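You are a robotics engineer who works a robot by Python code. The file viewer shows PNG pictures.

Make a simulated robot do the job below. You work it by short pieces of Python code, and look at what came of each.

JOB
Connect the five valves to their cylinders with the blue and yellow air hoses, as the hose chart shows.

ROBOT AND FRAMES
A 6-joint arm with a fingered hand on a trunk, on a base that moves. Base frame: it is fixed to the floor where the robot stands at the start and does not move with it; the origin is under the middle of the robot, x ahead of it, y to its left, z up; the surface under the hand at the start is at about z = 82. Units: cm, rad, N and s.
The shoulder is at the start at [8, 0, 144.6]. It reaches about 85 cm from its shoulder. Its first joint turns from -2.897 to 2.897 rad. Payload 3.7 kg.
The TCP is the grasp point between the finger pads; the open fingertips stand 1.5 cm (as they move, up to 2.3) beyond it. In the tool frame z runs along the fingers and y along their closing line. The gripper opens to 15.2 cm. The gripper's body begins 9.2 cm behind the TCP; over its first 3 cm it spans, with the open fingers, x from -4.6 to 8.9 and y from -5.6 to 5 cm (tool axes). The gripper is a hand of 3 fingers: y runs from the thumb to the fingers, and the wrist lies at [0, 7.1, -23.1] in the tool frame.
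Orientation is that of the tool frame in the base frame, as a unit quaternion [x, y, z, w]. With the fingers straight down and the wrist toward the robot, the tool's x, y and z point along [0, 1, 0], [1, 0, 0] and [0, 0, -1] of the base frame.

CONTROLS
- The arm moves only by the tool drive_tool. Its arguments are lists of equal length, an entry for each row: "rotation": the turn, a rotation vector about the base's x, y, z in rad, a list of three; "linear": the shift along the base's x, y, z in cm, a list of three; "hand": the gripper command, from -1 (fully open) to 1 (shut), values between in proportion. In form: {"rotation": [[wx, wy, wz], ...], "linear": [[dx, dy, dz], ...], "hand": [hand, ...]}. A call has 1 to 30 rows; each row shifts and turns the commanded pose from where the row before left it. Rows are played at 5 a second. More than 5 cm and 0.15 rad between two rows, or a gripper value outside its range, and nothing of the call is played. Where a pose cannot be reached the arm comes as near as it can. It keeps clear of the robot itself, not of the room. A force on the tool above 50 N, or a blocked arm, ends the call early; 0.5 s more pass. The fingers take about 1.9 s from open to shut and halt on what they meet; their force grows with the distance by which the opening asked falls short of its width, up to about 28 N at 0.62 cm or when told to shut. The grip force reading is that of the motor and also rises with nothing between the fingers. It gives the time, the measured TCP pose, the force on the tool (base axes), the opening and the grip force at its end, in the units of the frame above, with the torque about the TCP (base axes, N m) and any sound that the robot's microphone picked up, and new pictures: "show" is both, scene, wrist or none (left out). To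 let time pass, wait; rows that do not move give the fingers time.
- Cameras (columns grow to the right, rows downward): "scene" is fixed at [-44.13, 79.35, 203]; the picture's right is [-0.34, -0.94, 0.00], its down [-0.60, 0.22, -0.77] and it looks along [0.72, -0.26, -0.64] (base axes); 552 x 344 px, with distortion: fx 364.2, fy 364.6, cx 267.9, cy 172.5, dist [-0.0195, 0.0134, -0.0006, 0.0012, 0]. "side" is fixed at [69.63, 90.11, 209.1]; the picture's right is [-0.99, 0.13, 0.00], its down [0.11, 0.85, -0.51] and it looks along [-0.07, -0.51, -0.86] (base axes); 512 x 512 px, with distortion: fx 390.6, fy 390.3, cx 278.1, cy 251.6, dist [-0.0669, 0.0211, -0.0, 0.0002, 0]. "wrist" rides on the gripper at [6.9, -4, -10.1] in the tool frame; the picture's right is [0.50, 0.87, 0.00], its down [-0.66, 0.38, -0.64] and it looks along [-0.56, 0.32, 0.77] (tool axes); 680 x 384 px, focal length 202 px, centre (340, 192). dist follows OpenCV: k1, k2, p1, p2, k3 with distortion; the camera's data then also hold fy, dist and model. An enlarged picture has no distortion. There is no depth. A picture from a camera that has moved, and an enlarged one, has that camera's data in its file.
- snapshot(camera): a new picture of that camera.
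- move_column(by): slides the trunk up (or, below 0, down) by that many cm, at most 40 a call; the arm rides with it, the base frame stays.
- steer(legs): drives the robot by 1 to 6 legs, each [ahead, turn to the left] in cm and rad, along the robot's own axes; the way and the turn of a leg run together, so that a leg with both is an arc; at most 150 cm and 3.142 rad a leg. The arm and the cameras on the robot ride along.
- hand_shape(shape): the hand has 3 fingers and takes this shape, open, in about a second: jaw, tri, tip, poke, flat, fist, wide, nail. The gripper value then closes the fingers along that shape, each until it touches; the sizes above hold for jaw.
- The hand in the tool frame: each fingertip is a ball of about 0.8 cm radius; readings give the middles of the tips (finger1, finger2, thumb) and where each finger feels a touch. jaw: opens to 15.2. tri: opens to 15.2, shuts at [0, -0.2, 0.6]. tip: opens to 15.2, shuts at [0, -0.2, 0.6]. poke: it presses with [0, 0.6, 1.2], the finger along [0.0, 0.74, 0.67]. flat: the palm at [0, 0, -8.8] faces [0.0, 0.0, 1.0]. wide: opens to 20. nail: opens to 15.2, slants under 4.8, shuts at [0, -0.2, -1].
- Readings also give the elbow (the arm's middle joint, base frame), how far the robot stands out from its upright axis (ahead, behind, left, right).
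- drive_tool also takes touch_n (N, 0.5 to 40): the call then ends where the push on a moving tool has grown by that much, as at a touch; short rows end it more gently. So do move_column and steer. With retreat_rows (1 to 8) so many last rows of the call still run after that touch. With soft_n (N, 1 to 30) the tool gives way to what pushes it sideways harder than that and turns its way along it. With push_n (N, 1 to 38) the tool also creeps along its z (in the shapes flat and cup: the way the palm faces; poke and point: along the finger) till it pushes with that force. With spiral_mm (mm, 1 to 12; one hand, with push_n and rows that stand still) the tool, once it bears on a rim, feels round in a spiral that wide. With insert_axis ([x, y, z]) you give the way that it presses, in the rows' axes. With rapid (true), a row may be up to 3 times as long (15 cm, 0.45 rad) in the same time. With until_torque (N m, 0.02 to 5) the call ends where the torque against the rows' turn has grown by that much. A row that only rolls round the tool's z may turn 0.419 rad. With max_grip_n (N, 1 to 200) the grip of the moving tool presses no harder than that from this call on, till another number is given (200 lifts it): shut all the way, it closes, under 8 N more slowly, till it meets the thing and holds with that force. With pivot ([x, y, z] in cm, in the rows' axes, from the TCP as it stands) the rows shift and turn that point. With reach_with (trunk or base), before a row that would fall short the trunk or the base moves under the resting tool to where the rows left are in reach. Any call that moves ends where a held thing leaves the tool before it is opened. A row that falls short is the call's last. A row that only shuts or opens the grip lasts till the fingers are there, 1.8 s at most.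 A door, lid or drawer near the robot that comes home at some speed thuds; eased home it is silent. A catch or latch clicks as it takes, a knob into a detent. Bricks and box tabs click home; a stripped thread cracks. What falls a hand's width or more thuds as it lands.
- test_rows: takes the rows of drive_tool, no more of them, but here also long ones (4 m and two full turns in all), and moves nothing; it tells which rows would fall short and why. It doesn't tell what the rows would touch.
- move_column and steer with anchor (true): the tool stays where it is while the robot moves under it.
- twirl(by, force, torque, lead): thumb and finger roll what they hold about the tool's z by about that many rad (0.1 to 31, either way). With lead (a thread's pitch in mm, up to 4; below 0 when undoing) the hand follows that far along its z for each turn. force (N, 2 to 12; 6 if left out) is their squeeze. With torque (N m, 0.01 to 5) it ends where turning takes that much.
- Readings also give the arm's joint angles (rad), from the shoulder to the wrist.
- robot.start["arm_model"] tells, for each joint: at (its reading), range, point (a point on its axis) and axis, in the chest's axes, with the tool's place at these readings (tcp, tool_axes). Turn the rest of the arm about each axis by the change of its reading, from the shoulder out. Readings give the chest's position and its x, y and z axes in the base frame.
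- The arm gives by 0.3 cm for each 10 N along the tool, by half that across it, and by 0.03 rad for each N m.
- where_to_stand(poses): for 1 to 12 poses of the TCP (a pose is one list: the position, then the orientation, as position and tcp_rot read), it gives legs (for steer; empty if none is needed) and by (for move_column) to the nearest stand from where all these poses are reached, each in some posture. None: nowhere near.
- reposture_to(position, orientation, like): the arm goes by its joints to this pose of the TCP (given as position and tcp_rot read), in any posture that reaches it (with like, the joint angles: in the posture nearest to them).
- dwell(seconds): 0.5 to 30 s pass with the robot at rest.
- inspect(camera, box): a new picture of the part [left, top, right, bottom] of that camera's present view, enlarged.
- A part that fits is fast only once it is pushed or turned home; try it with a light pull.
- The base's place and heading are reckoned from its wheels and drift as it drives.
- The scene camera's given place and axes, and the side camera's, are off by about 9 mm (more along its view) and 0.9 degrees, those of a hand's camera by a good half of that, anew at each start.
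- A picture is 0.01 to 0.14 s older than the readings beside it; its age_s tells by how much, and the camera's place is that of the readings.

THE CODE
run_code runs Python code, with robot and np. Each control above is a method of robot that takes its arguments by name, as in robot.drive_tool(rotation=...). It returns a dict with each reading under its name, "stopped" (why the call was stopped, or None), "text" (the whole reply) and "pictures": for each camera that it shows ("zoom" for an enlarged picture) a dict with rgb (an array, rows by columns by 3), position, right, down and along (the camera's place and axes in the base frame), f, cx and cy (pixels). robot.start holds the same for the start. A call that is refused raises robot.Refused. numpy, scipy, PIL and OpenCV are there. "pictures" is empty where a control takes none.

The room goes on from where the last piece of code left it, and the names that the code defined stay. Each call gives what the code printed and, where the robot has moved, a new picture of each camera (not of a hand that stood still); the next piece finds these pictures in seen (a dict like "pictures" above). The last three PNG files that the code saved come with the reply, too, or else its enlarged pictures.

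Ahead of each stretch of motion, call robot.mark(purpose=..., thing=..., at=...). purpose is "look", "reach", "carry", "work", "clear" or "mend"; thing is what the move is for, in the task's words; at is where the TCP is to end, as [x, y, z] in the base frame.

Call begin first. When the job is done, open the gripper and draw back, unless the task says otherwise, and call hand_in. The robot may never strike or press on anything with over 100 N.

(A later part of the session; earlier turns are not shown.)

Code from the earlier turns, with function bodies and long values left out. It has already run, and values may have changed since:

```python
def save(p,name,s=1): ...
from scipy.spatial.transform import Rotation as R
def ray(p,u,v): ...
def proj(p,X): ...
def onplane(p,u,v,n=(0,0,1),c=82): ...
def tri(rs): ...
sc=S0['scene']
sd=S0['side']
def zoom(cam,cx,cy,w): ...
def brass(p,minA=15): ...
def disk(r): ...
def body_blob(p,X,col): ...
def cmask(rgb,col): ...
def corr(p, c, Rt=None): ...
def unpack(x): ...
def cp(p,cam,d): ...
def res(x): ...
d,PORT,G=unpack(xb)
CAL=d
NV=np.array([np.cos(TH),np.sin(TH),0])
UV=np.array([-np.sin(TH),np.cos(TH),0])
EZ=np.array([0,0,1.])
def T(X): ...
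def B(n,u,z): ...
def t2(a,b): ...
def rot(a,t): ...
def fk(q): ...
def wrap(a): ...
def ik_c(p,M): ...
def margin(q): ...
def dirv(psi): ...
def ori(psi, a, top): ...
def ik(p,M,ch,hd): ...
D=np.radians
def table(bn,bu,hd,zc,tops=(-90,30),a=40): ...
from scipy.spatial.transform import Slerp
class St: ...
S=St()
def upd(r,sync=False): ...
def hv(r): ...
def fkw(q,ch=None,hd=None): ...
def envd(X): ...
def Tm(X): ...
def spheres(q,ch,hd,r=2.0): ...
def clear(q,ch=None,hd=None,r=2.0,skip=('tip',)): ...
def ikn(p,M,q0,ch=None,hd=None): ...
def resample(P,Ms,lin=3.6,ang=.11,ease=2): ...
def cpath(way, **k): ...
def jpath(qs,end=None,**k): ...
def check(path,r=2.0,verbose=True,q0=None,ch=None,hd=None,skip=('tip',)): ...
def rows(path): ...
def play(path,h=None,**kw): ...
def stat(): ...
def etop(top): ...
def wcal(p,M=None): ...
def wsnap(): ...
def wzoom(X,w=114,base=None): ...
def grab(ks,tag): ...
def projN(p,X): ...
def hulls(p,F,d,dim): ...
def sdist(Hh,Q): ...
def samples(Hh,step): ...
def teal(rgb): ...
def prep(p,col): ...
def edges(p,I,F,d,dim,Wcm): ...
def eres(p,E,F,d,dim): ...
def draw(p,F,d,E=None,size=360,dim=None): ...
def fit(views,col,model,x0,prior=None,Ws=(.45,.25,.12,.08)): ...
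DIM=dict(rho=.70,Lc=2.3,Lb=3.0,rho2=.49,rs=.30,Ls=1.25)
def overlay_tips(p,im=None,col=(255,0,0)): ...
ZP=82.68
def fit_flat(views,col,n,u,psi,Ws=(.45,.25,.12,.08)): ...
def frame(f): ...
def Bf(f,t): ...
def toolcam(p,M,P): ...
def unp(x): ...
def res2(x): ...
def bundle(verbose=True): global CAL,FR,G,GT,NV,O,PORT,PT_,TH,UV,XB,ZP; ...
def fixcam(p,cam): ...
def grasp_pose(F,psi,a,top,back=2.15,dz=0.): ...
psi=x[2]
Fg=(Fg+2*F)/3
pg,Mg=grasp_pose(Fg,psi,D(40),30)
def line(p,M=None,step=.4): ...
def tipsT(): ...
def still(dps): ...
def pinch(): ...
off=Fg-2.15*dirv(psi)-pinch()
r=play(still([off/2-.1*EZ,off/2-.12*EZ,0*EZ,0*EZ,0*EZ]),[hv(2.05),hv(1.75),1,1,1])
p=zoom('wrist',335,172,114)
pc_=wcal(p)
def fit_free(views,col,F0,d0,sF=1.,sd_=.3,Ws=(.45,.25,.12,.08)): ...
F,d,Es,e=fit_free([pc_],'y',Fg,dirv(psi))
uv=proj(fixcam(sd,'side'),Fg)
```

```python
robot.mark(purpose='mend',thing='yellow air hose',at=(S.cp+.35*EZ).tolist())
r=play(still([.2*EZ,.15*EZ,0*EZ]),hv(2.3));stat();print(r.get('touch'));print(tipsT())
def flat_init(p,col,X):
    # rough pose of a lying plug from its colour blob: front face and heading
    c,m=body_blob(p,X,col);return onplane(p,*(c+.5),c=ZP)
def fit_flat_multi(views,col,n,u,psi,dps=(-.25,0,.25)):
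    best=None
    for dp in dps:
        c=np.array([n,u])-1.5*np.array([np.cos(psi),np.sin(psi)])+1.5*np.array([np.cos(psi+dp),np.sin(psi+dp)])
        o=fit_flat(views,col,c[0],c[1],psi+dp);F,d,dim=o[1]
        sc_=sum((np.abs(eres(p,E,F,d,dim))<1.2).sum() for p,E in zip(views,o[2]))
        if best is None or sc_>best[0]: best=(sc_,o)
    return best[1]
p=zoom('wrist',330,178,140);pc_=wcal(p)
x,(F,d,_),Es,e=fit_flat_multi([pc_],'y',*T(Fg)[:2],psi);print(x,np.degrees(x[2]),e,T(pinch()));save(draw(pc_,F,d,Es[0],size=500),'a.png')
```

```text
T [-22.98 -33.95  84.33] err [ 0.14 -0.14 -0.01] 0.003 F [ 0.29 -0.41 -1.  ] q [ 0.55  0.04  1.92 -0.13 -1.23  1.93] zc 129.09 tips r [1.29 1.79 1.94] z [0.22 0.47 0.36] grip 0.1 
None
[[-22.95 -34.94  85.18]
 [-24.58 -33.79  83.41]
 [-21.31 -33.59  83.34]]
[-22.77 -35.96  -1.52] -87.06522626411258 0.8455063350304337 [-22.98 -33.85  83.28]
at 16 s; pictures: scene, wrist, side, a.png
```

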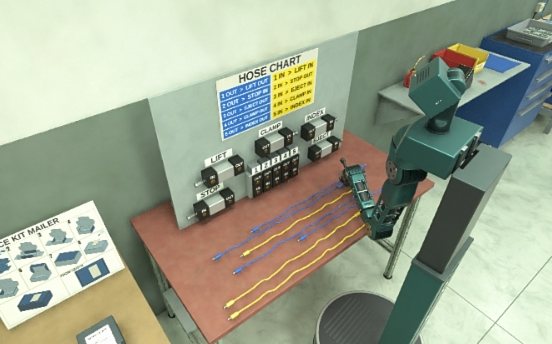

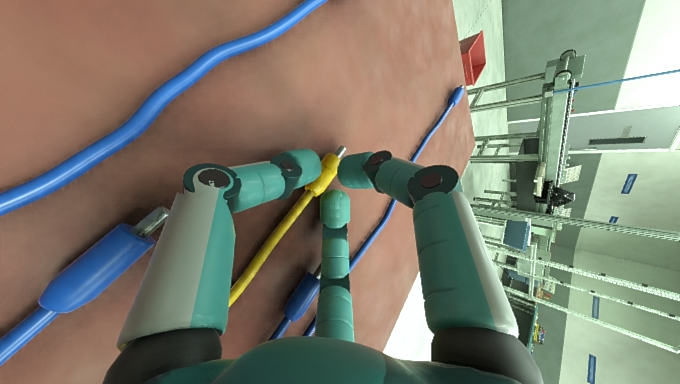

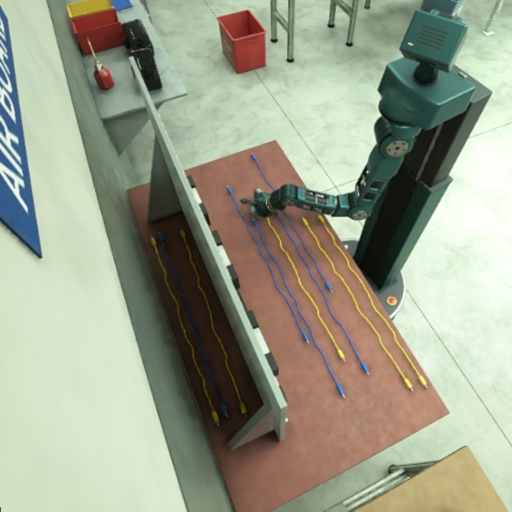

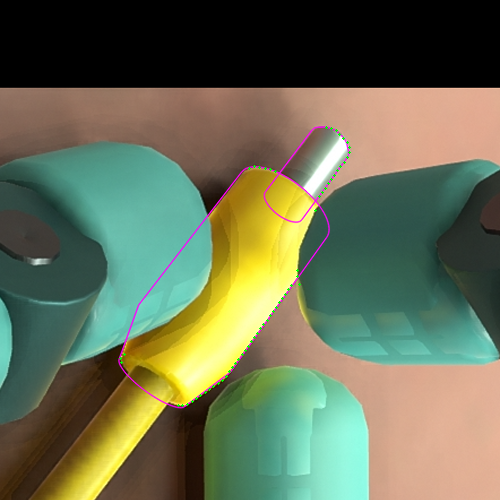

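```python
r=robot.snapshot(camera='wrist');print(r['text']);print(S.r['text'])
```

```text
taken
time: 16.3
position: [66.19, -8.36, 84.33]
tcp_rot: [0.846, -0.325, 0.265, 0.33]
force: [0.4, -0.3, -1.0]
torque: [-0.02, 0.0, -0.01]
grip_width: 2.74
finger_force: 0.1
shape: jaw
fingertips: [[1.13, 0.62, 0.22], [-1.5, 0.98, 0.47], [-0.01, -1.94, 0.36]]
joint angles: [0.548, 0.038, 0.0, 1.923, -0.133, -1.234, 1.929]
elbow: [29.89, 6.86, 95.16]
joints allow a turn about the tool's z of: [0.698, -1.222]
trunk travel left (down, up): [-65.2, 18.8]
robot x, y, heading: [18.53, 4.05, 0.444]
stands out: [48.4, 26.8, 30.4, 34.4]
chest position: [18.16, 4.0, 129.09]
chest axes: [[0.9023, 0.4312, -0.0001], [-0.4312, 0.9023, 0.0], [0.0001, 0.0, 1.0]]
at 16 s; pictures: none, as the robot has not moved
```

```python
r=upd(robot.dwell(seconds=0.5));stat();print(r['grip_width'],S.tips)
```

```text
T [-22.96 -33.94  84.35] err [ 0.16 -0.13  0.01] 0.003 F [-0.7   0.44 -0.6 ] q [ 0.55  0.04  1.92 -0.13 -1.23  1.93] zc 129.09 tips r [2.26 2.23 2.28] z [0.49 0.59 0.66] grip 0.1 
3.0 [[ 1.94  1.15  0.49]
 [-1.98  1.03  0.59]
 [-0.03 -2.28  0.66]]
at 17 s; pictures: scene, wrist, side
```

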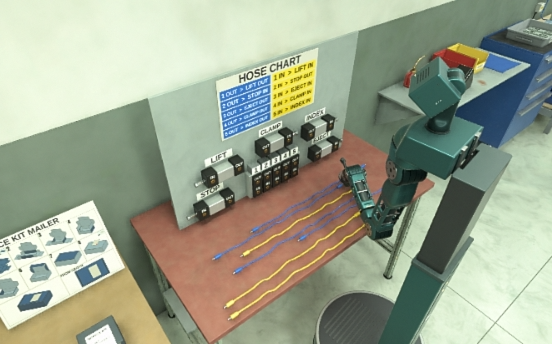

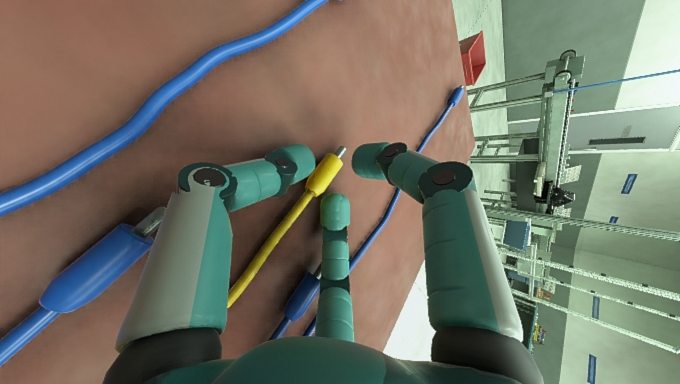

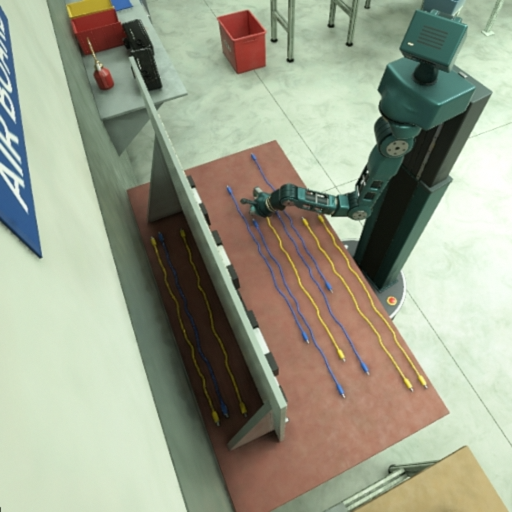

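```python
def gstat():
    r=S.r;print('F',np.array([S.F@NV,S.F@UV,S.F[2]]),'w',r['grip_width'],'g',r['finger_force'],'tips r',np.hypot(S.tips[:,0],S.tips[:,1]),'z',S.tips[:,2],'touch',r.get('touch'),r.get('sound',''))
r=play(still([.05*NV-.2*EZ,-.15*EZ,-.05*EZ,0*EZ,0*EZ]),[hv(2.3),hv(1.9),hv(1.55),hv(1.55),hv(1.55)]);gstat();print(tipsT(),T(S.p))
p=zoom('wrist',335,172,114);save(overlay_tips(wcal(p)),'a.png',1.2)
```

```text
F [-0.33  0.95  4.7 ] w 1.88 g 21.2 tips r [0.11 1.15 1.22] z [-0.33  0.28  0.27] touch [None, [-0.95, 0.1, 0.7], [-0.26, -0.78, 0.39]] 
[[-23.02 -33.58  84.24]
 [-24.02 -33.75  83.48]
 [-22.   -33.7   83.44]] [-23.04 -33.91  84.11]
at 19 s; pictures: scene, wrist, side, a.png
```

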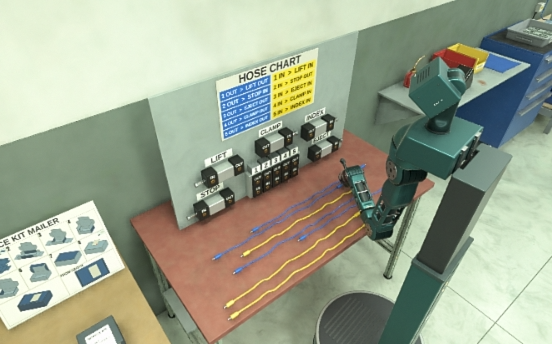

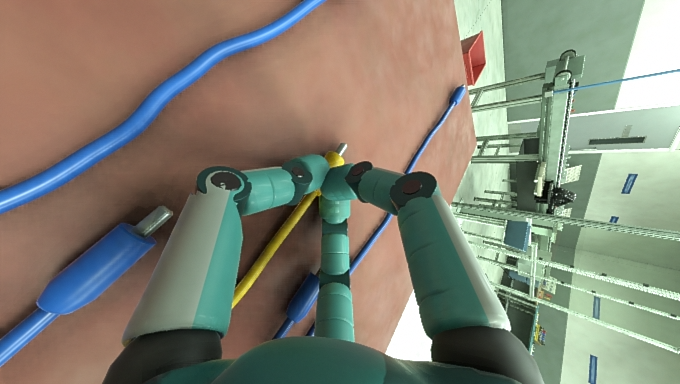

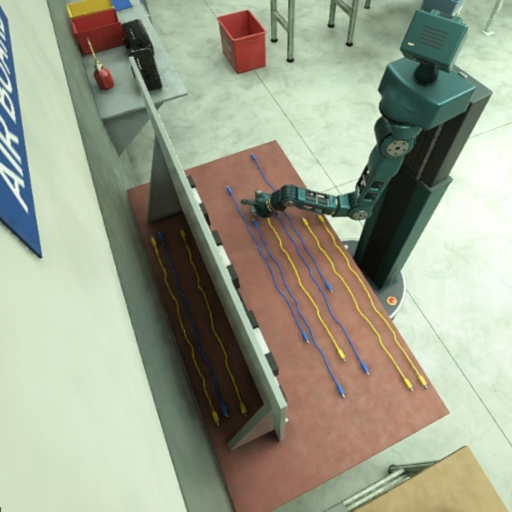

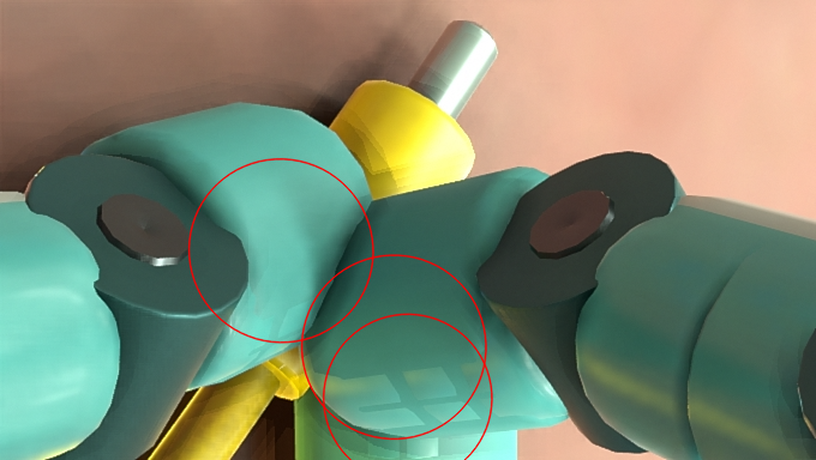

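```python
pc_=wcal(p);print(Tm(S.p+np.array([t for t in S.r['touch'] if t])@S.M.T))
x,(F,d,_),Es,e=fit_flat_multi([pc_],'y',-22.7,-35.96,D(-85));print('flat',x,np.degrees(x[2]),e);im1=draw(pc_,F,d,Es[0],size=500)
F,d,Es,e=fit_free([pc_],'y',F,d,Ws=(.12,.08,.06));print(T(F),d@NV,d@UV,d[2],e);save(np.hstack([im1,draw(pc_,F,d,Es[0],size=500)]),'a.png')
uv=proj(fixcam(sc,'scene'),Fg);save(zoom('scene',*uv,92),'b.png',1.5)
print(S.r['text'])
```

```text
[[-23.6  -33.95  83.07]
 [-22.49 -33.81  83.39]]
flat [-22.69 -36.08  -1.46] -83.93769321716269 1.1163579367262642
[-22.67 -36.06  82.68] 0.1129373012792954 -0.9934978193506043 0.014396142724486395 0.4850257960100429
time: 18.6
position: [66.12, -8.34, 84.11]
tcp_rot: [0.846, -0.324, 0.267, 0.33]
force: [-0.6, 0.8, 4.7]
mean force: [-0.63, 0.33, 3.57]
torque: [-0.02, -0.02, 0.01]
grip_width: 1.88
finger_force: 21.2
shape: jaw
fingertips: [[-0.08, -0.07, -0.33], [-1.0, 0.56, 0.28], [-0.04, -1.22, 0.27]]
touch: [-, [-0.95, 0.1, 0.7], [-0.26, -0.78, 0.39]]
joint angles: [0.545, 0.033, 0.0, 1.916, -0.136, -1.22, 1.932]
elbow: [30.13, 6.84, 94.94]
joints allow a turn about the tool's z of: [0.698, -1.222]
trunk travel left (down, up): [-65.2, 18.8]
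robot x, y, heading: [18.53, 4.05, 0.444]
stands out: [48.3, 26.8, 30.4, 33.4]
chest position: [18.09, 4.03, 129.09]
chest axes: [[0.9022, 0.4312, 0.0004], [-0.4312, 0.9022, -0.0004], [-0.0005, 0.0002, 1.0]]
at 19 s; pictures: a.png, b.png
```

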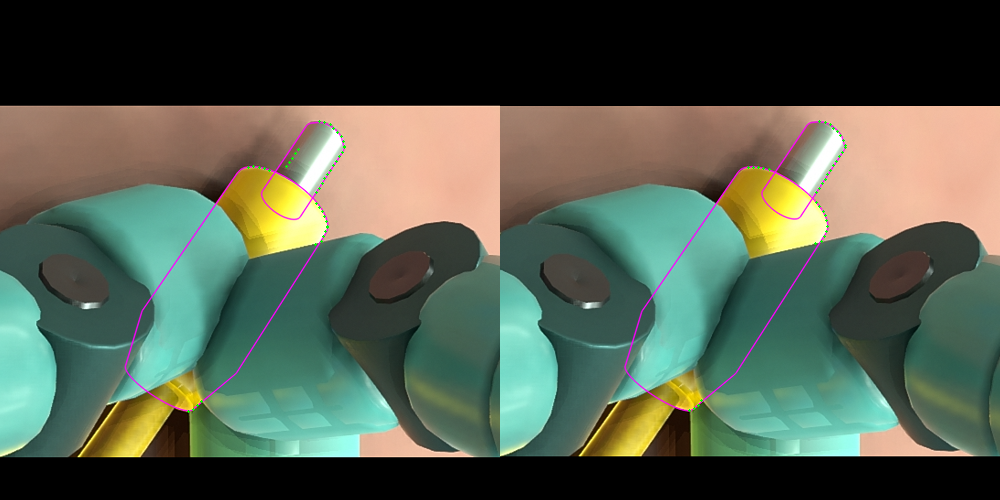

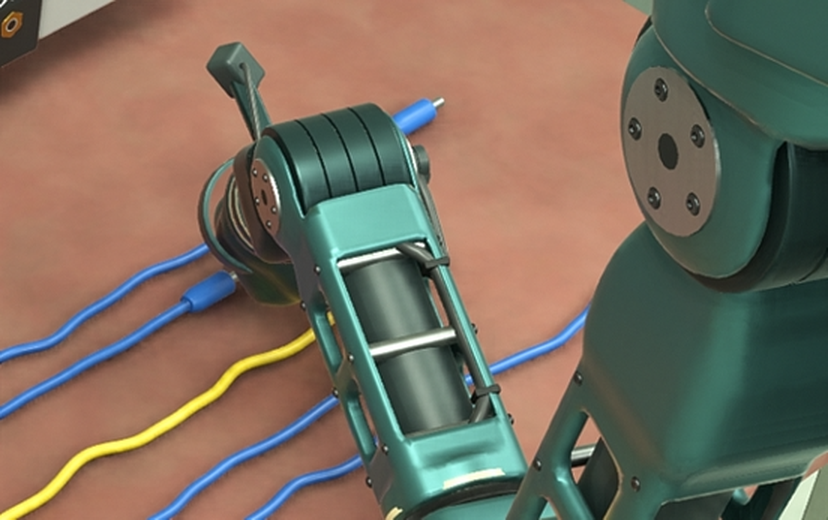

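```python
r=play(still([.1*NV+.2*EZ,.2*EZ]+[0*EZ]*5),hv(1.85));gstat();print(tipsT(),T(S.p))
p=zoom('wrist',335,172,114);pc_=wcal(p);x,(F,d,_),Es,e=fit_flat_multi([pc_],'y',-22.7,-36.0,D(-85));print('flat',x,np.degrees(x[2]),e,T(pinch()));save(overlay_tips(wcal(p)),'a.png',1.2)
```

```text
F [0.13 0.06 0.2 ] w 2.09 g 0.0 tips r [1.82 1.87 1.91] z [0.59 0.64 0.63] touch None 
[[-22.87 -35.45  85.3 ]
 [-24.47 -33.72  83.15]
 [-21.22 -33.68  83.12]] [-22.86 -33.83  84.28]
flat [-22.6  -36.03  -1.5 ] -86.0085787258734 0.7658615264172127 [-22.86 -33.73  83.23]
at 20 s; pictures: scene, wrist, side, a.png
```

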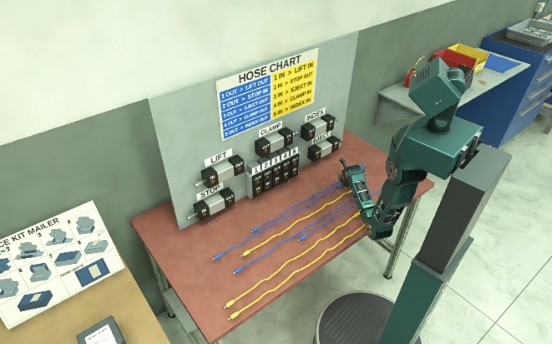

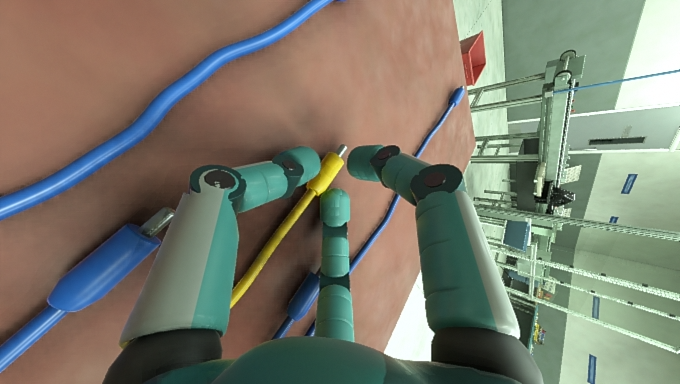

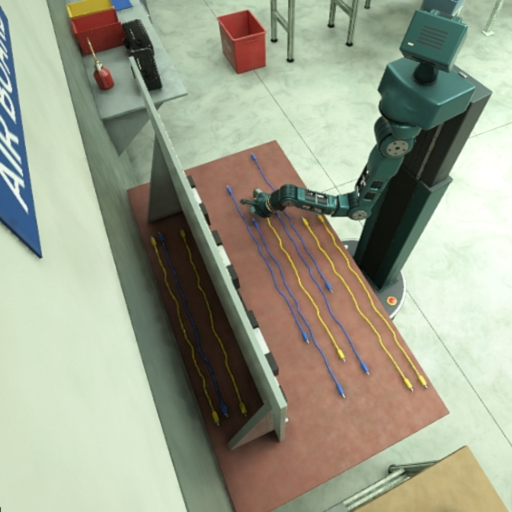

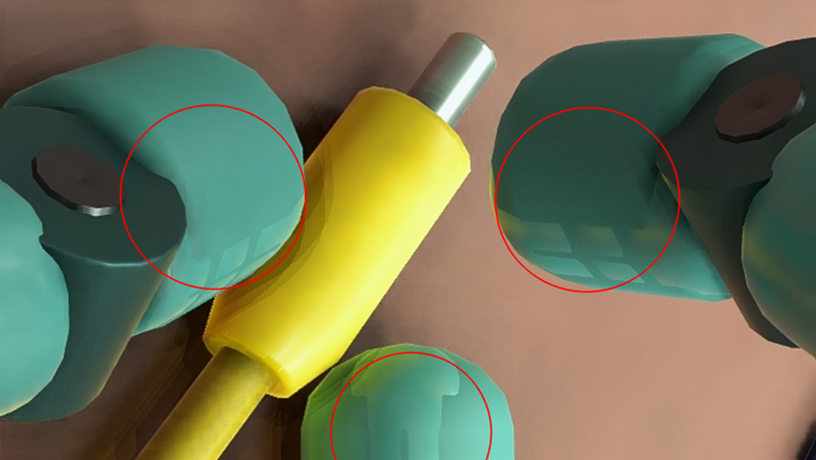

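```python
r=play(still([.08*NV-.25*UV-.15*EZ,0*EZ,0*EZ,0*EZ,0*EZ,0*EZ]),[hv(1.85)]*2+[1]*4,max_grip_n=5);gstat();print(tipsT(),T(S.p))
p=zoom('wrist',335,172,114);save(overlay_tips(wcal(p)),'a.png',1.2)
```

```text
F [-0.58  1.13 -0.7 ] w 0.93 g 2.9 tips r [0.36 1.42 1.41] z [0.4  0.57 0.56] touch [None, [-1.24, 0.14, 0.74], [-0.49, -1.03, 0.85]] 
[[-22.89 -34.72  84.14]
 [-24.03 -34.13  83.16]
 [-21.62 -34.17  83.23]] [-22.85 -34.19  84.13]
at 22 s; pictures: scene, wrist, side, a.png
```

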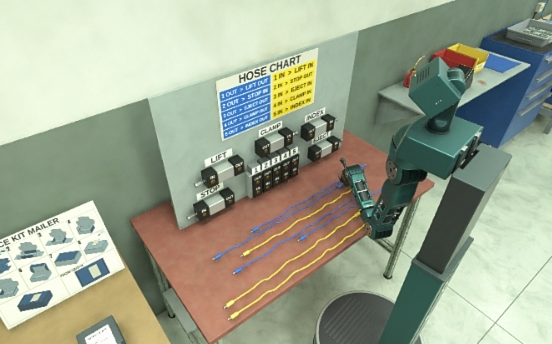

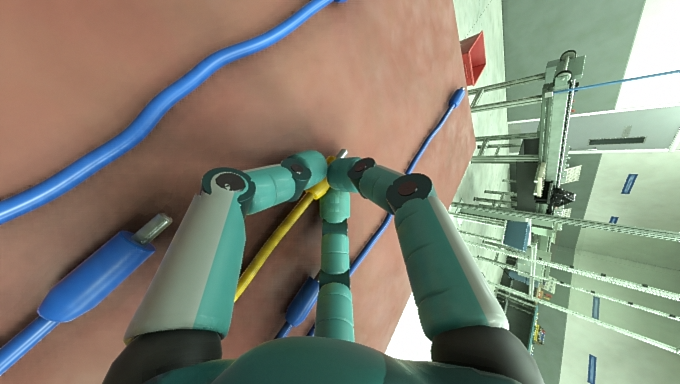

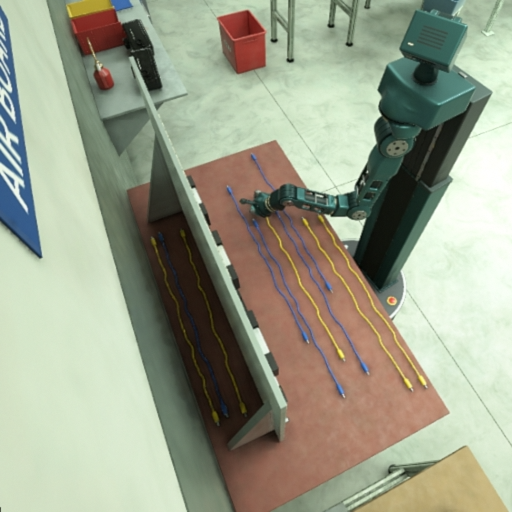

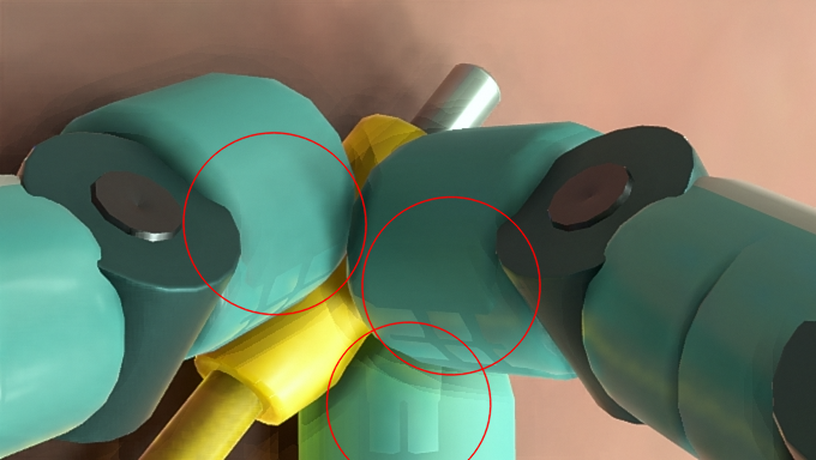

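```python
r=play(still([-.15*EZ,-.15*EZ,-.1*EZ,0*EZ,0*EZ]),1,max_grip_n=5);gstat();print(tipsT(),T(S.p))
if r.get('touch'): print(Tm(S.p+np.array([t for t in S.r['touch'] if t])@S.M.T))
p=zoom('wrist',335,172,114);pc_=wcal(p)
x,(F,d,_),Es,e=fit_flat_multi([pc_],'y',-22.7,-36.0,D(-88));print('flat',x,np.degrees(x[2]),e)
F,d,Es,e=fit_free([pc_],'y',F,d,Ws=(.12,.08,.06));print(T(F),d@NV,d@UV,d[2],e);save(draw(pc_,F,d,Es[0],size=600),'a.png')
```

```text
F [-2.09  0.36  6.4 ] w 0.81 g 4.4 tips r [0.36 1.42 1.27] z [0.4  0.57 0.58] touch [[0.1, 0.14, 1.2], [-1.15, 0.23, 0.73], [-0.38, -0.89, 0.8]] 
[[-22.93 -34.56  84.1 ]
 [-24.06 -33.97  83.11]
 [-21.72 -34.13  83.3 ]] [-22.88 -34.03  84.08]
[[-22.95 -35.05  83.43]
 [-23.65 -34.03  82.93]
 [-22.3  -34.15  82.97]]
flat [-22.85 -36.15  -1.61] -92.00722594526573 1.528919228781098
[-22.3  -35.53  83.5 ] -0.08136143141809633 -0.9966423079616396 0.009188441570530559 1.206943529904079
at 23 s; pictures: scene, wrist, side, a.png
```

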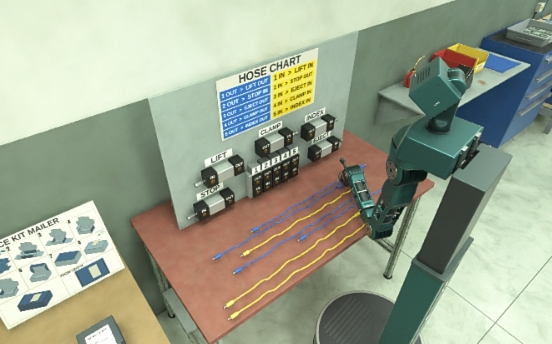

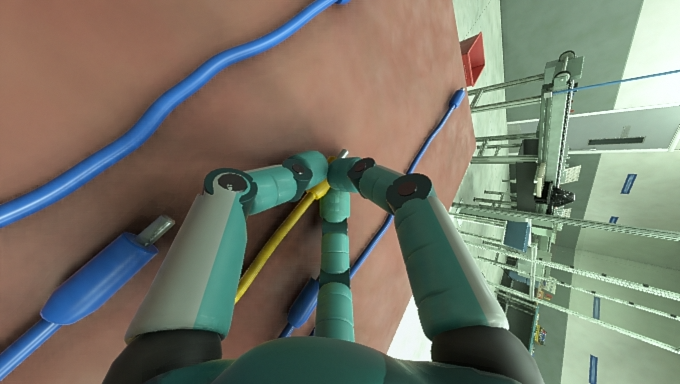

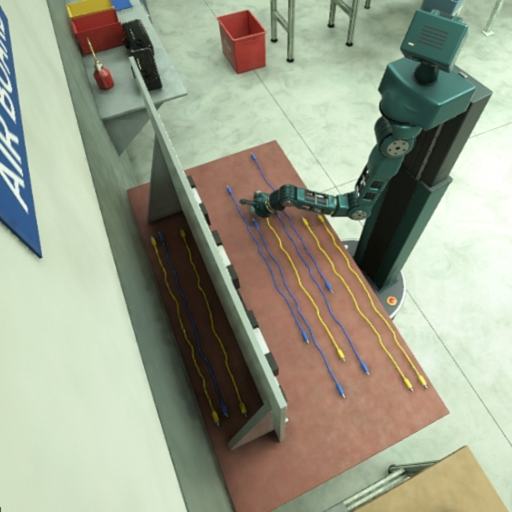

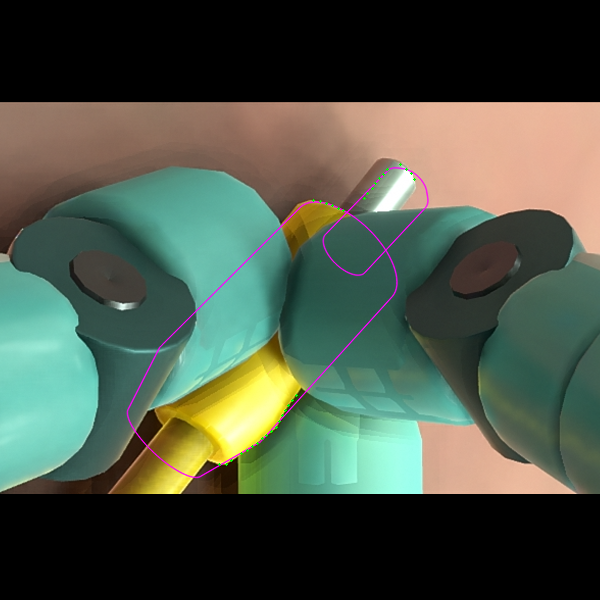

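```python
r=play(still([.1*EZ,.1*EZ]+[0*EZ]*4),hv(1.63));gstat();print(tipsT(),T(S.p))
if r.get('touch'): print(Tm(S.p+np.array([t for t in S.r['touch'] if t])@S.M.T))
p=zoom('wrist',335,172,114);pc_=wcal(p)
x,(F,d,_),Es,e=fit_flat_multi([pc_],'y',-22.8,-36.0,D(-88));print('flat',x,np.degrees(x[2]),e);save(draw(pc_,F,d,Es[0],size=500),'a.png')
```

```text
F [-0.54 -0.04  2.1 ] w 1.73 g 0.1 tips r [0.77 1.76 1.63] z [0.38 0.6  0.57] touch [None, [-2.35, 0.84, 1.24], [-0.53, -1.89, 1.55]] 
[[-22.92 -35.03  84.4 ]
 [-24.35 -34.09  82.93]
 [-21.46 -34.16  83.07]] [-22.87 -34.24  84.05]
[[-24.78 -34.16  82.02]
 [-21.5  -34.53  81.98]]
flat [-22.69 -36.13  -1.52] -87.3113063120109 1.1190435281152737
at 24 s; pictures: scene, wrist, side, a.png
```

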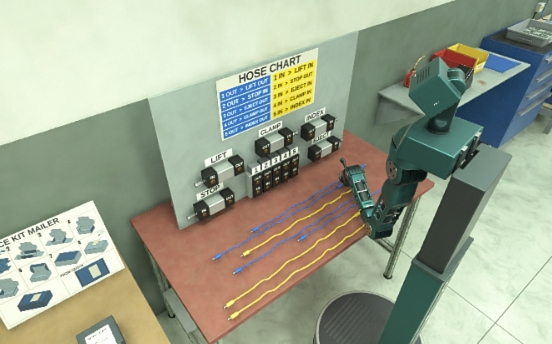

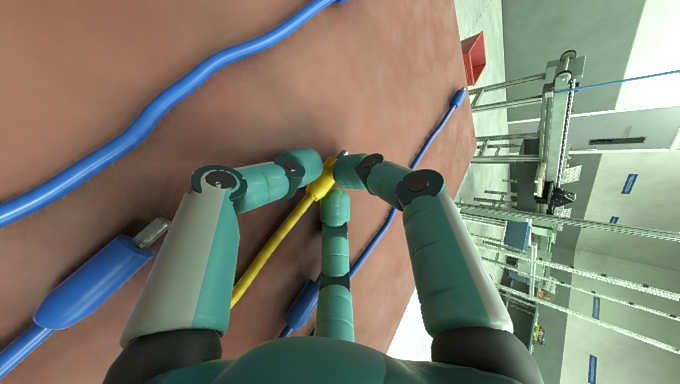

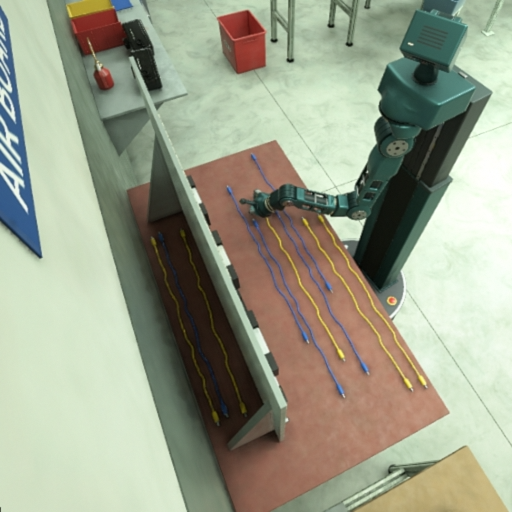

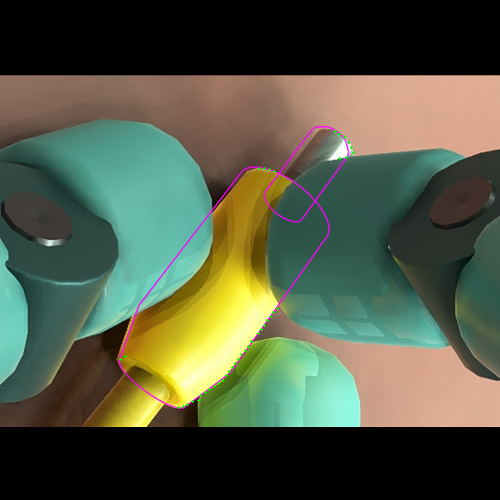

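```python
r=play(still([0*EZ]*5),1,max_grip_n=10);gstat();print(tipsT(),T(S.p))
if r.get('touch'): print(Tm(S.p+np.array([t for t in S.r['touch'] if t])@S.M.T))
p=zoom('wrist',335,172,114);pc_=wcal(p);save(p,'a.png',1.2)
```

```text
F [ 0.11 -1.3   3.5 ] w 1.02 g 10.1 tips r [0.39 1.5  1.32] z [0.41 0.61 0.64] touch [[0.09, 0.05, 1.2], [-1.13, 0.19, 0.71], [-0.42, -0.93, 0.7]] 
[[-22.88 -34.84  84.19]
 [-24.12 -34.26  83.18]
 [-21.7  -34.33  83.22]] [-22.83 -34.28  84.15]
[[-22.83 -35.26  83.46]
 [-23.56 -34.26  83.02]
 [-22.24 -34.28  83.07]]
at 26 s; pictures: scene, wrist, side, a.png
```

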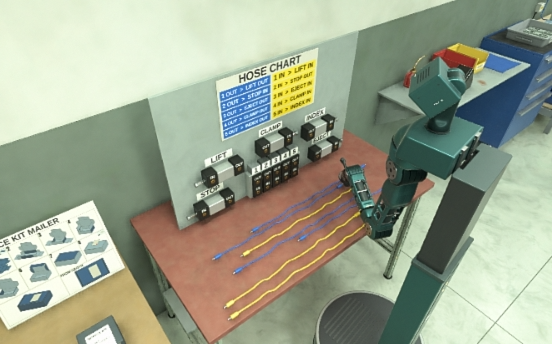

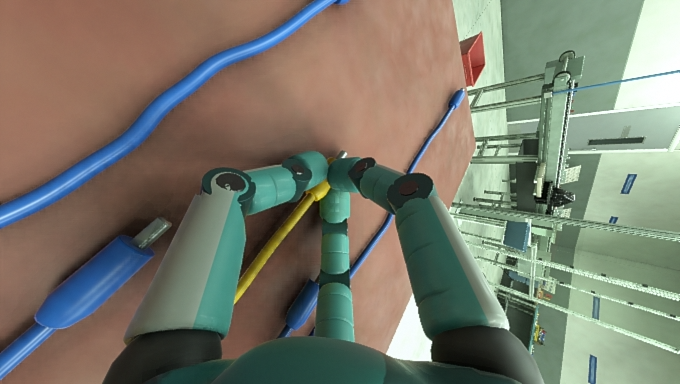

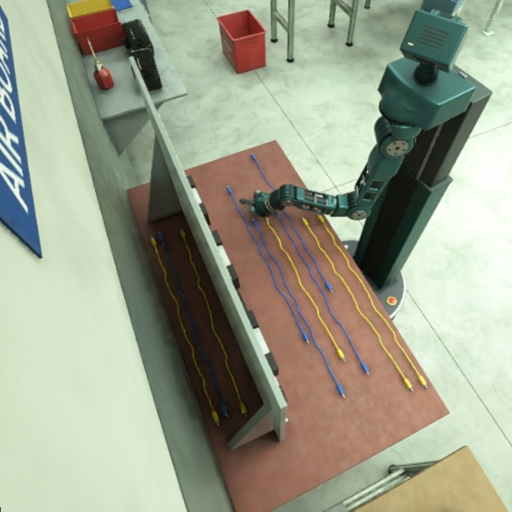

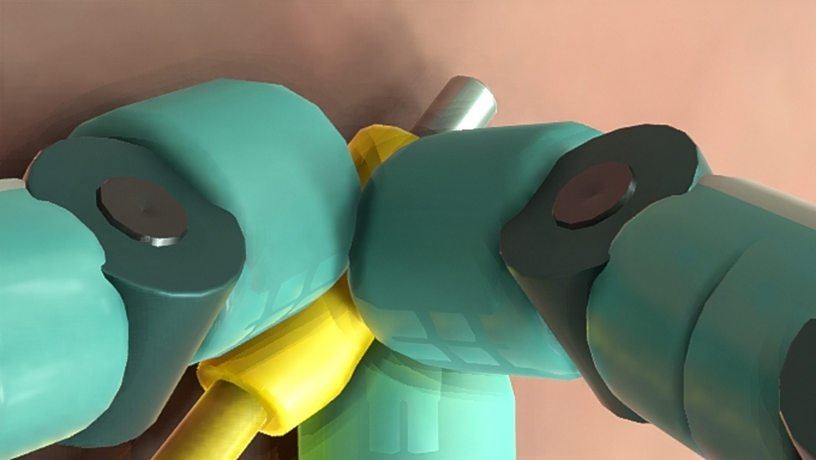

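```python
robot.mark(purpose='carry',thing='yellow air hose',at=(PORT['EJECT_IN']-2*NV).tolist())
r=play(still([.3*EZ,.5*EZ,.7*EZ,.8*EZ,.7*EZ,0*EZ]),1);gstat();print(tipsT(),T(S.p))
if r.get('touch'): print(Tm(S.p+np.array([t for t in S.r['touch'] if t])@S.M.T))
p=zoom('wrist',335,172,114);pc_=wcal(p);save(p,'a.png',1.2)
```

```text
STOP: stopped in row 5: the held thing left the tool; the commanded pose is now the measured one
F [-0.12 -1.01  0.1 ] w 0.01 g 0.1 tips r [0.49 1.2  1.09] z [0.69 0.72 0.7 ] touch None 
[[-22.87 -35.14  85.2 ]
 [-23.86 -34.49  84.37]
 [-21.87 -34.47  84.39]] [-22.81 -34.29  85.27]
at 27 s; pictures: scene, wrist, side, a.png
```

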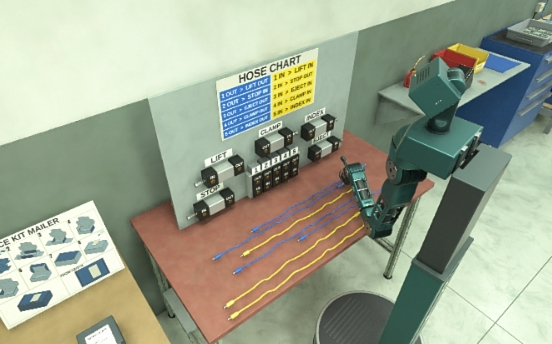

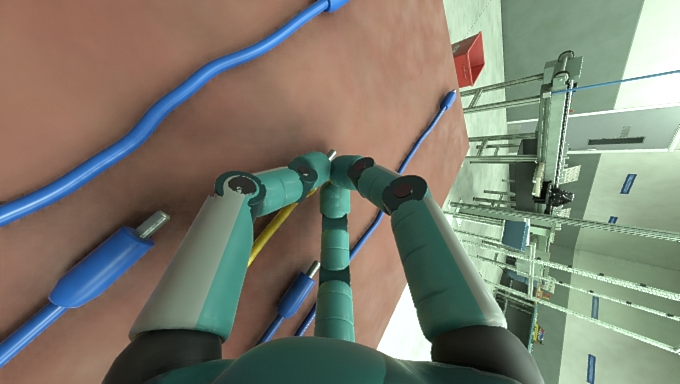

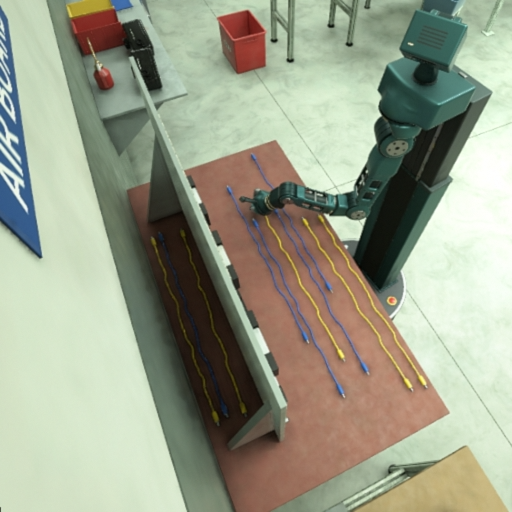

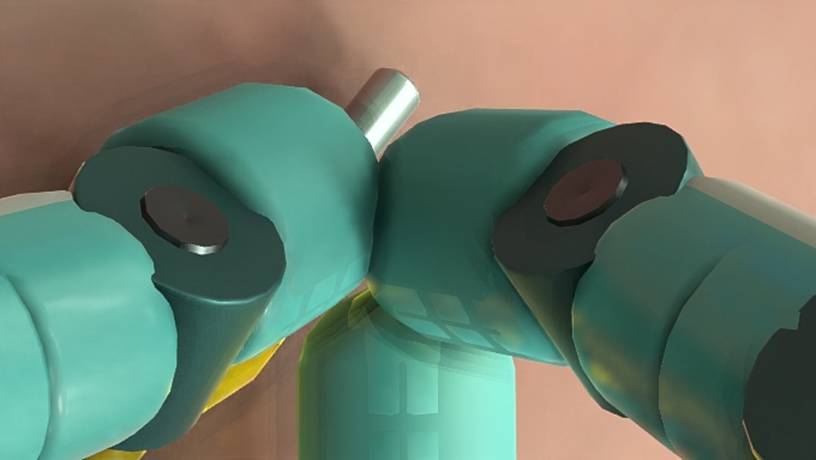

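```python
robot.mark(purpose='mend',thing='yellow air hose',at=(S.cp+4.5*EZ).tolist())
r=play(line(S.cp+4.5*EZ,step=1.5),hv(2.5))
r=upd(robot.hand_shape(shape='nail'));S.h=-1;print(r['text'])
LOGN=[]
for w in (4.8,3.4,2.4):
    r=play(still([0*EZ]*2),1-2*w/15.2);print(w,r['grip_width'],S.tips.tolist());p=zoom('wrist',335,185,230);LOGN.append(overlay_tips(wcal(p)))
save(np.vstack(LOGN),'a.png',1.3)
```

```text
time: 28.8
position: [66.32, -8.82, 89.74]
tcp_rot: [0.846, -0.324, 0.266, 0.33]
force: [0.1, 0.1, 1.1]
torque: [0.02, 0.0, 0.02]
grip_width: 14.11
finger_force: 0.0
shape: nail
fingertips: [[7.23, 4.04, 0.7], [-7.12, 4.14, 0.74], [0.04, -8.26, 0.66]]
joint angles: [0.557, 0.099, 0.0, 2.063, -0.12, -1.433, 1.894]
elbow: [32.19, 6.49, 95.51]
trunk travel left (down, up): [-65.2, 18.8]
robot x, y, heading: [18.53, 4.05, 0.444]
stands out: [48.4, 26.8, 30.4, 39.3]
chest position: [18.16, 4.09, 129.3]
chest axes: [[0.9022, 0.4312, 0.0], [-0.4312, 0.9022, 0.0], [0.0, 0.0, 1.0]]
4.8 4.9 [[2.75, 1.67, -1.02], [-2.8, 1.64, -0.93], [-0.03, -3.19, -1.01]]
3.4 3.31 [[2.06, 1.2, -1.08], [-2.08, 1.24, -0.99], [0.02, -2.49, -0.97]]
2.4 2.39 [[1.66, 0.93, -1.15], [-1.57, 0.91, -1.11], [-0.05, -2.02, -1.15]]
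at 34 s; pictures: scene, wrist, side, a.png
```

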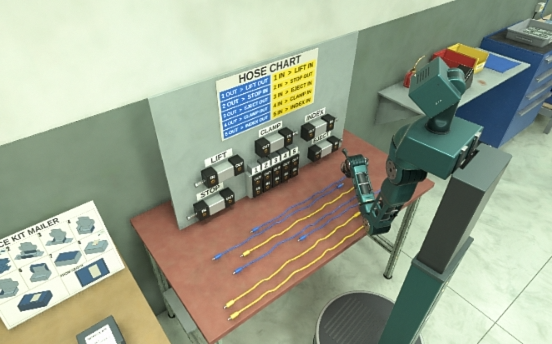

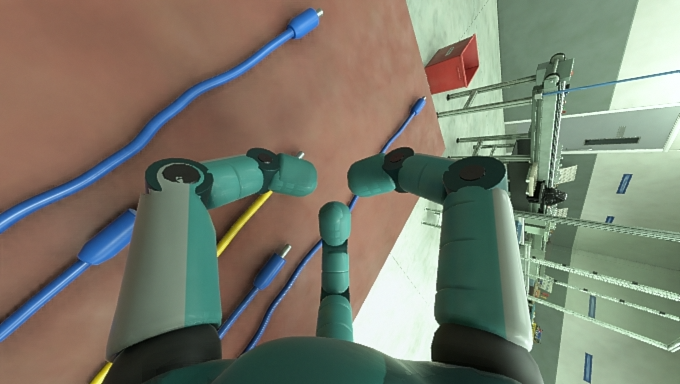

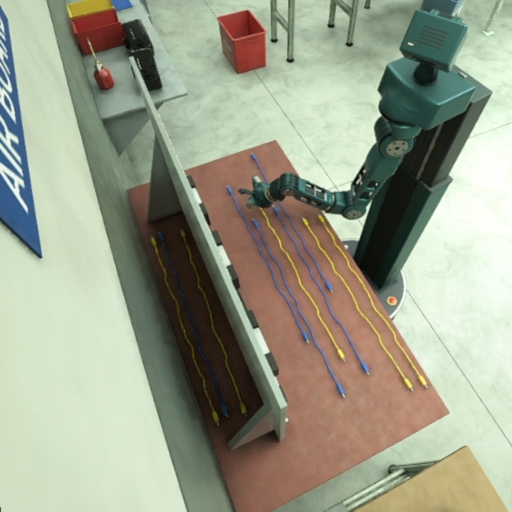

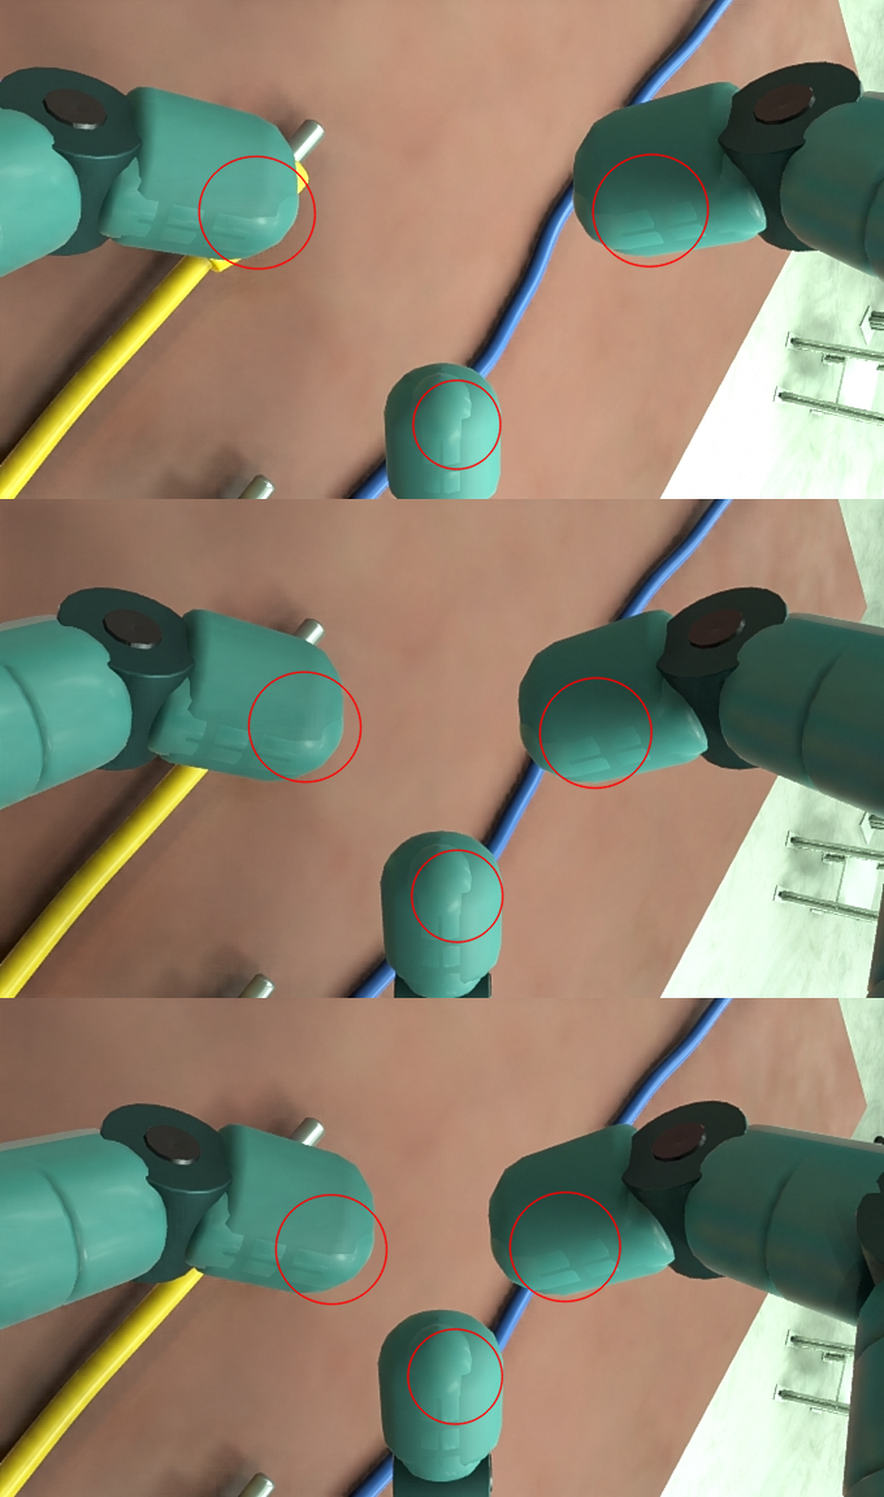

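```python
wT=corr(toolcam(seen['wrist'],S.M,S.p),CAL['wrist'])
for nm,pts in {'nail r2.0':[((172,172),1.2),((262,156),.9)],'jaw r1.41':[((229,183),1.2),((301,169),.9)],'jaw r2.5':[((199,177),1.2),((276,162),.9)],'jaw open':[((146,171),1.2),((171,117),.9)]}.items():
    print(nm,[onplane(wT,*uv,(1,0,0),c).round(2) for uv,c in pts])
a=zoom('wrist',260,185,230);uv=proj(fixcam(sd,'side'),S.p);b=zoom('side',*uv,86);save(a,'a.png',1.5);save(b,'b.png',1.5)
```

```text
nail r2.0 [array([ 1.2 , -6.69, -4.79]), array([ 0.9 , -4.68, -1.59])]
jaw r1.41 [array([ 1.2 , -5.14, -4.36]), array([ 0.9 , -2.73, -1.25])]
jaw r2.5 [array([ 1.2 , -6.01, -4.59]), array([ 0.9 , -3.99, -1.58])]
jaw open [array([ 1.2 , -7.19, -5.1 ]), array([ 0.9 , -8.47, -1.63])]
at 34 s; pictures: a.png, b.png
```

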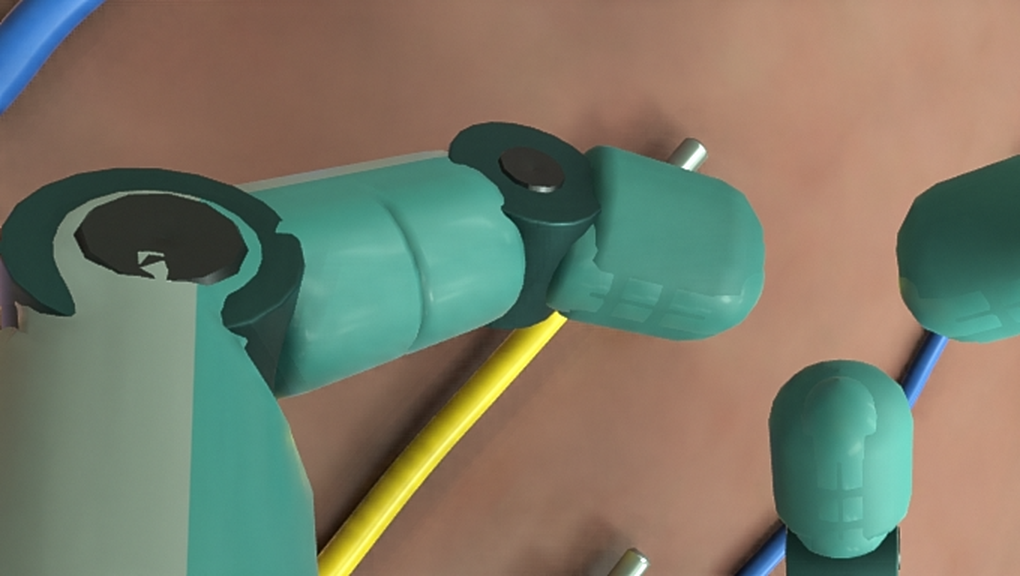

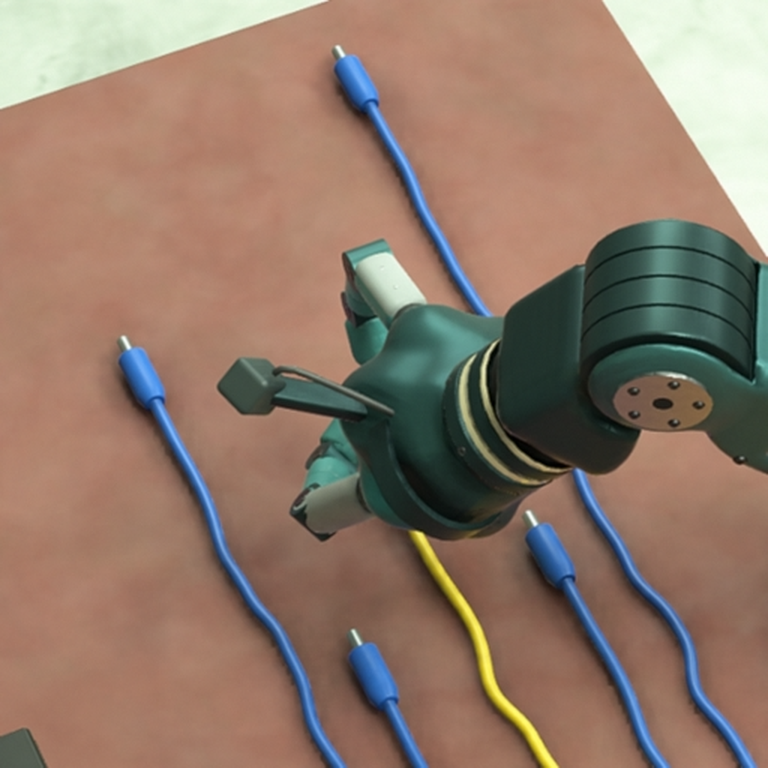

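```python
FING=[(0,.6,.8),(1.3,-1.3,1.05),(2.5,-2.9,1.1),(3.6,-4.4,1.4),(2.8,-7,1.25),(2.0,-9.3,1.3)]
def spheres(q,ch,hd,r=1.5):
    p,M,pts=fkw(q,ch,hd);C=[];Rr=[];N=[]
    for t in(30,150,270):
        e=np.array([np.cos(D(t)),np.sin(D(t)),0])
        for j,(dr,z,rad) in enumerate(FING):
            w=[1,1,.8,.6,.3,0][j];C.append(p+M@(e*(dr+1.5+(r-1.5)*w)+[0,0,z]));Rr.append(rad);N.append('tip' if j<2 else 'finger')
    for c,rad,nm in(([0,0,-12],5.1,'palm'),([7.6,-4.4,-10.9],1.9,'cam'),([0,2.6,-17.7],3.8,'roll'),([0,7.07,-23.05],4.8,'wrist')):
        C.append(p+M@np.array(c));Rr.append(rad);N.append(nm)
    for s in np.linspace(0,1,6): C.append(pts[3]+(pts[4]-pts[3])*s);Rr.append(4.6);N.append('fore')
    for s in np.linspace(0,1,7): C.append(pts[1]+(pts[2]-pts[1])*s);Rr.append(6.0);N.append('upper')
    return np.array(C),np.array(Rr),N
def grasp_pose(F,psi,a,top,back=2.05,zt=82.97):
    M=ori(psi,a,top);pin=F-back*dirv(psi);pin[2]=zt
    return pin-M@(-0.79*etop(top)+[0,0,.6]),M
def pinch(): return S.p+S.M@(-0.79*etop(S.top)+[0,0,.6])
r=upd(robot.hand_shape(shape='tip'));S.h=-1
Fg=B(-22.75,-36.1,ZP);psi=D(-89);pg,Mg=grasp_pose(Fg,psi,D(35),30)
r=play(still([0*EZ]),hv(2.0))
pth=cpath([(pg+1.8*EZ,Mg)],lin=2);check(pth,r=1.6);r=play(pth,hv(1.6));gstat();print(S.tips)
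p=zoom('wrist',320,178,140);pc_=wcal(p)
x,(F,d,_),Es,e=fit_flat_multi([pc_],'y',*T(Fg)[:2],psi);print('flat',x,np.degrees(x[2]),e);save(draw(pc_,F,d,Es[0],size=500),'a.png')
```

```text
rows 5 joint margin 0.52 max step 0.08 clear (2.8, 'finger', 'table', 4) end q [ 0.51  0.02  1.93 -0.21 -1.19  1.93]
F [-0.61  0.4   0.2 ] w 1.47 g 0.0 tips r [1.48 1.46 1.43] z [0.55 0.58 0.55] touch None 
[[ 1.29  0.73  0.55]
 [-1.29  0.68  0.58]
 [-0.03 -1.43  0.55]]
flat [-22.72 -36.07  -1.53] -87.9214235244878 0.736508562094808
at 39 s; pictures: scene, wrist, side, a.png
```

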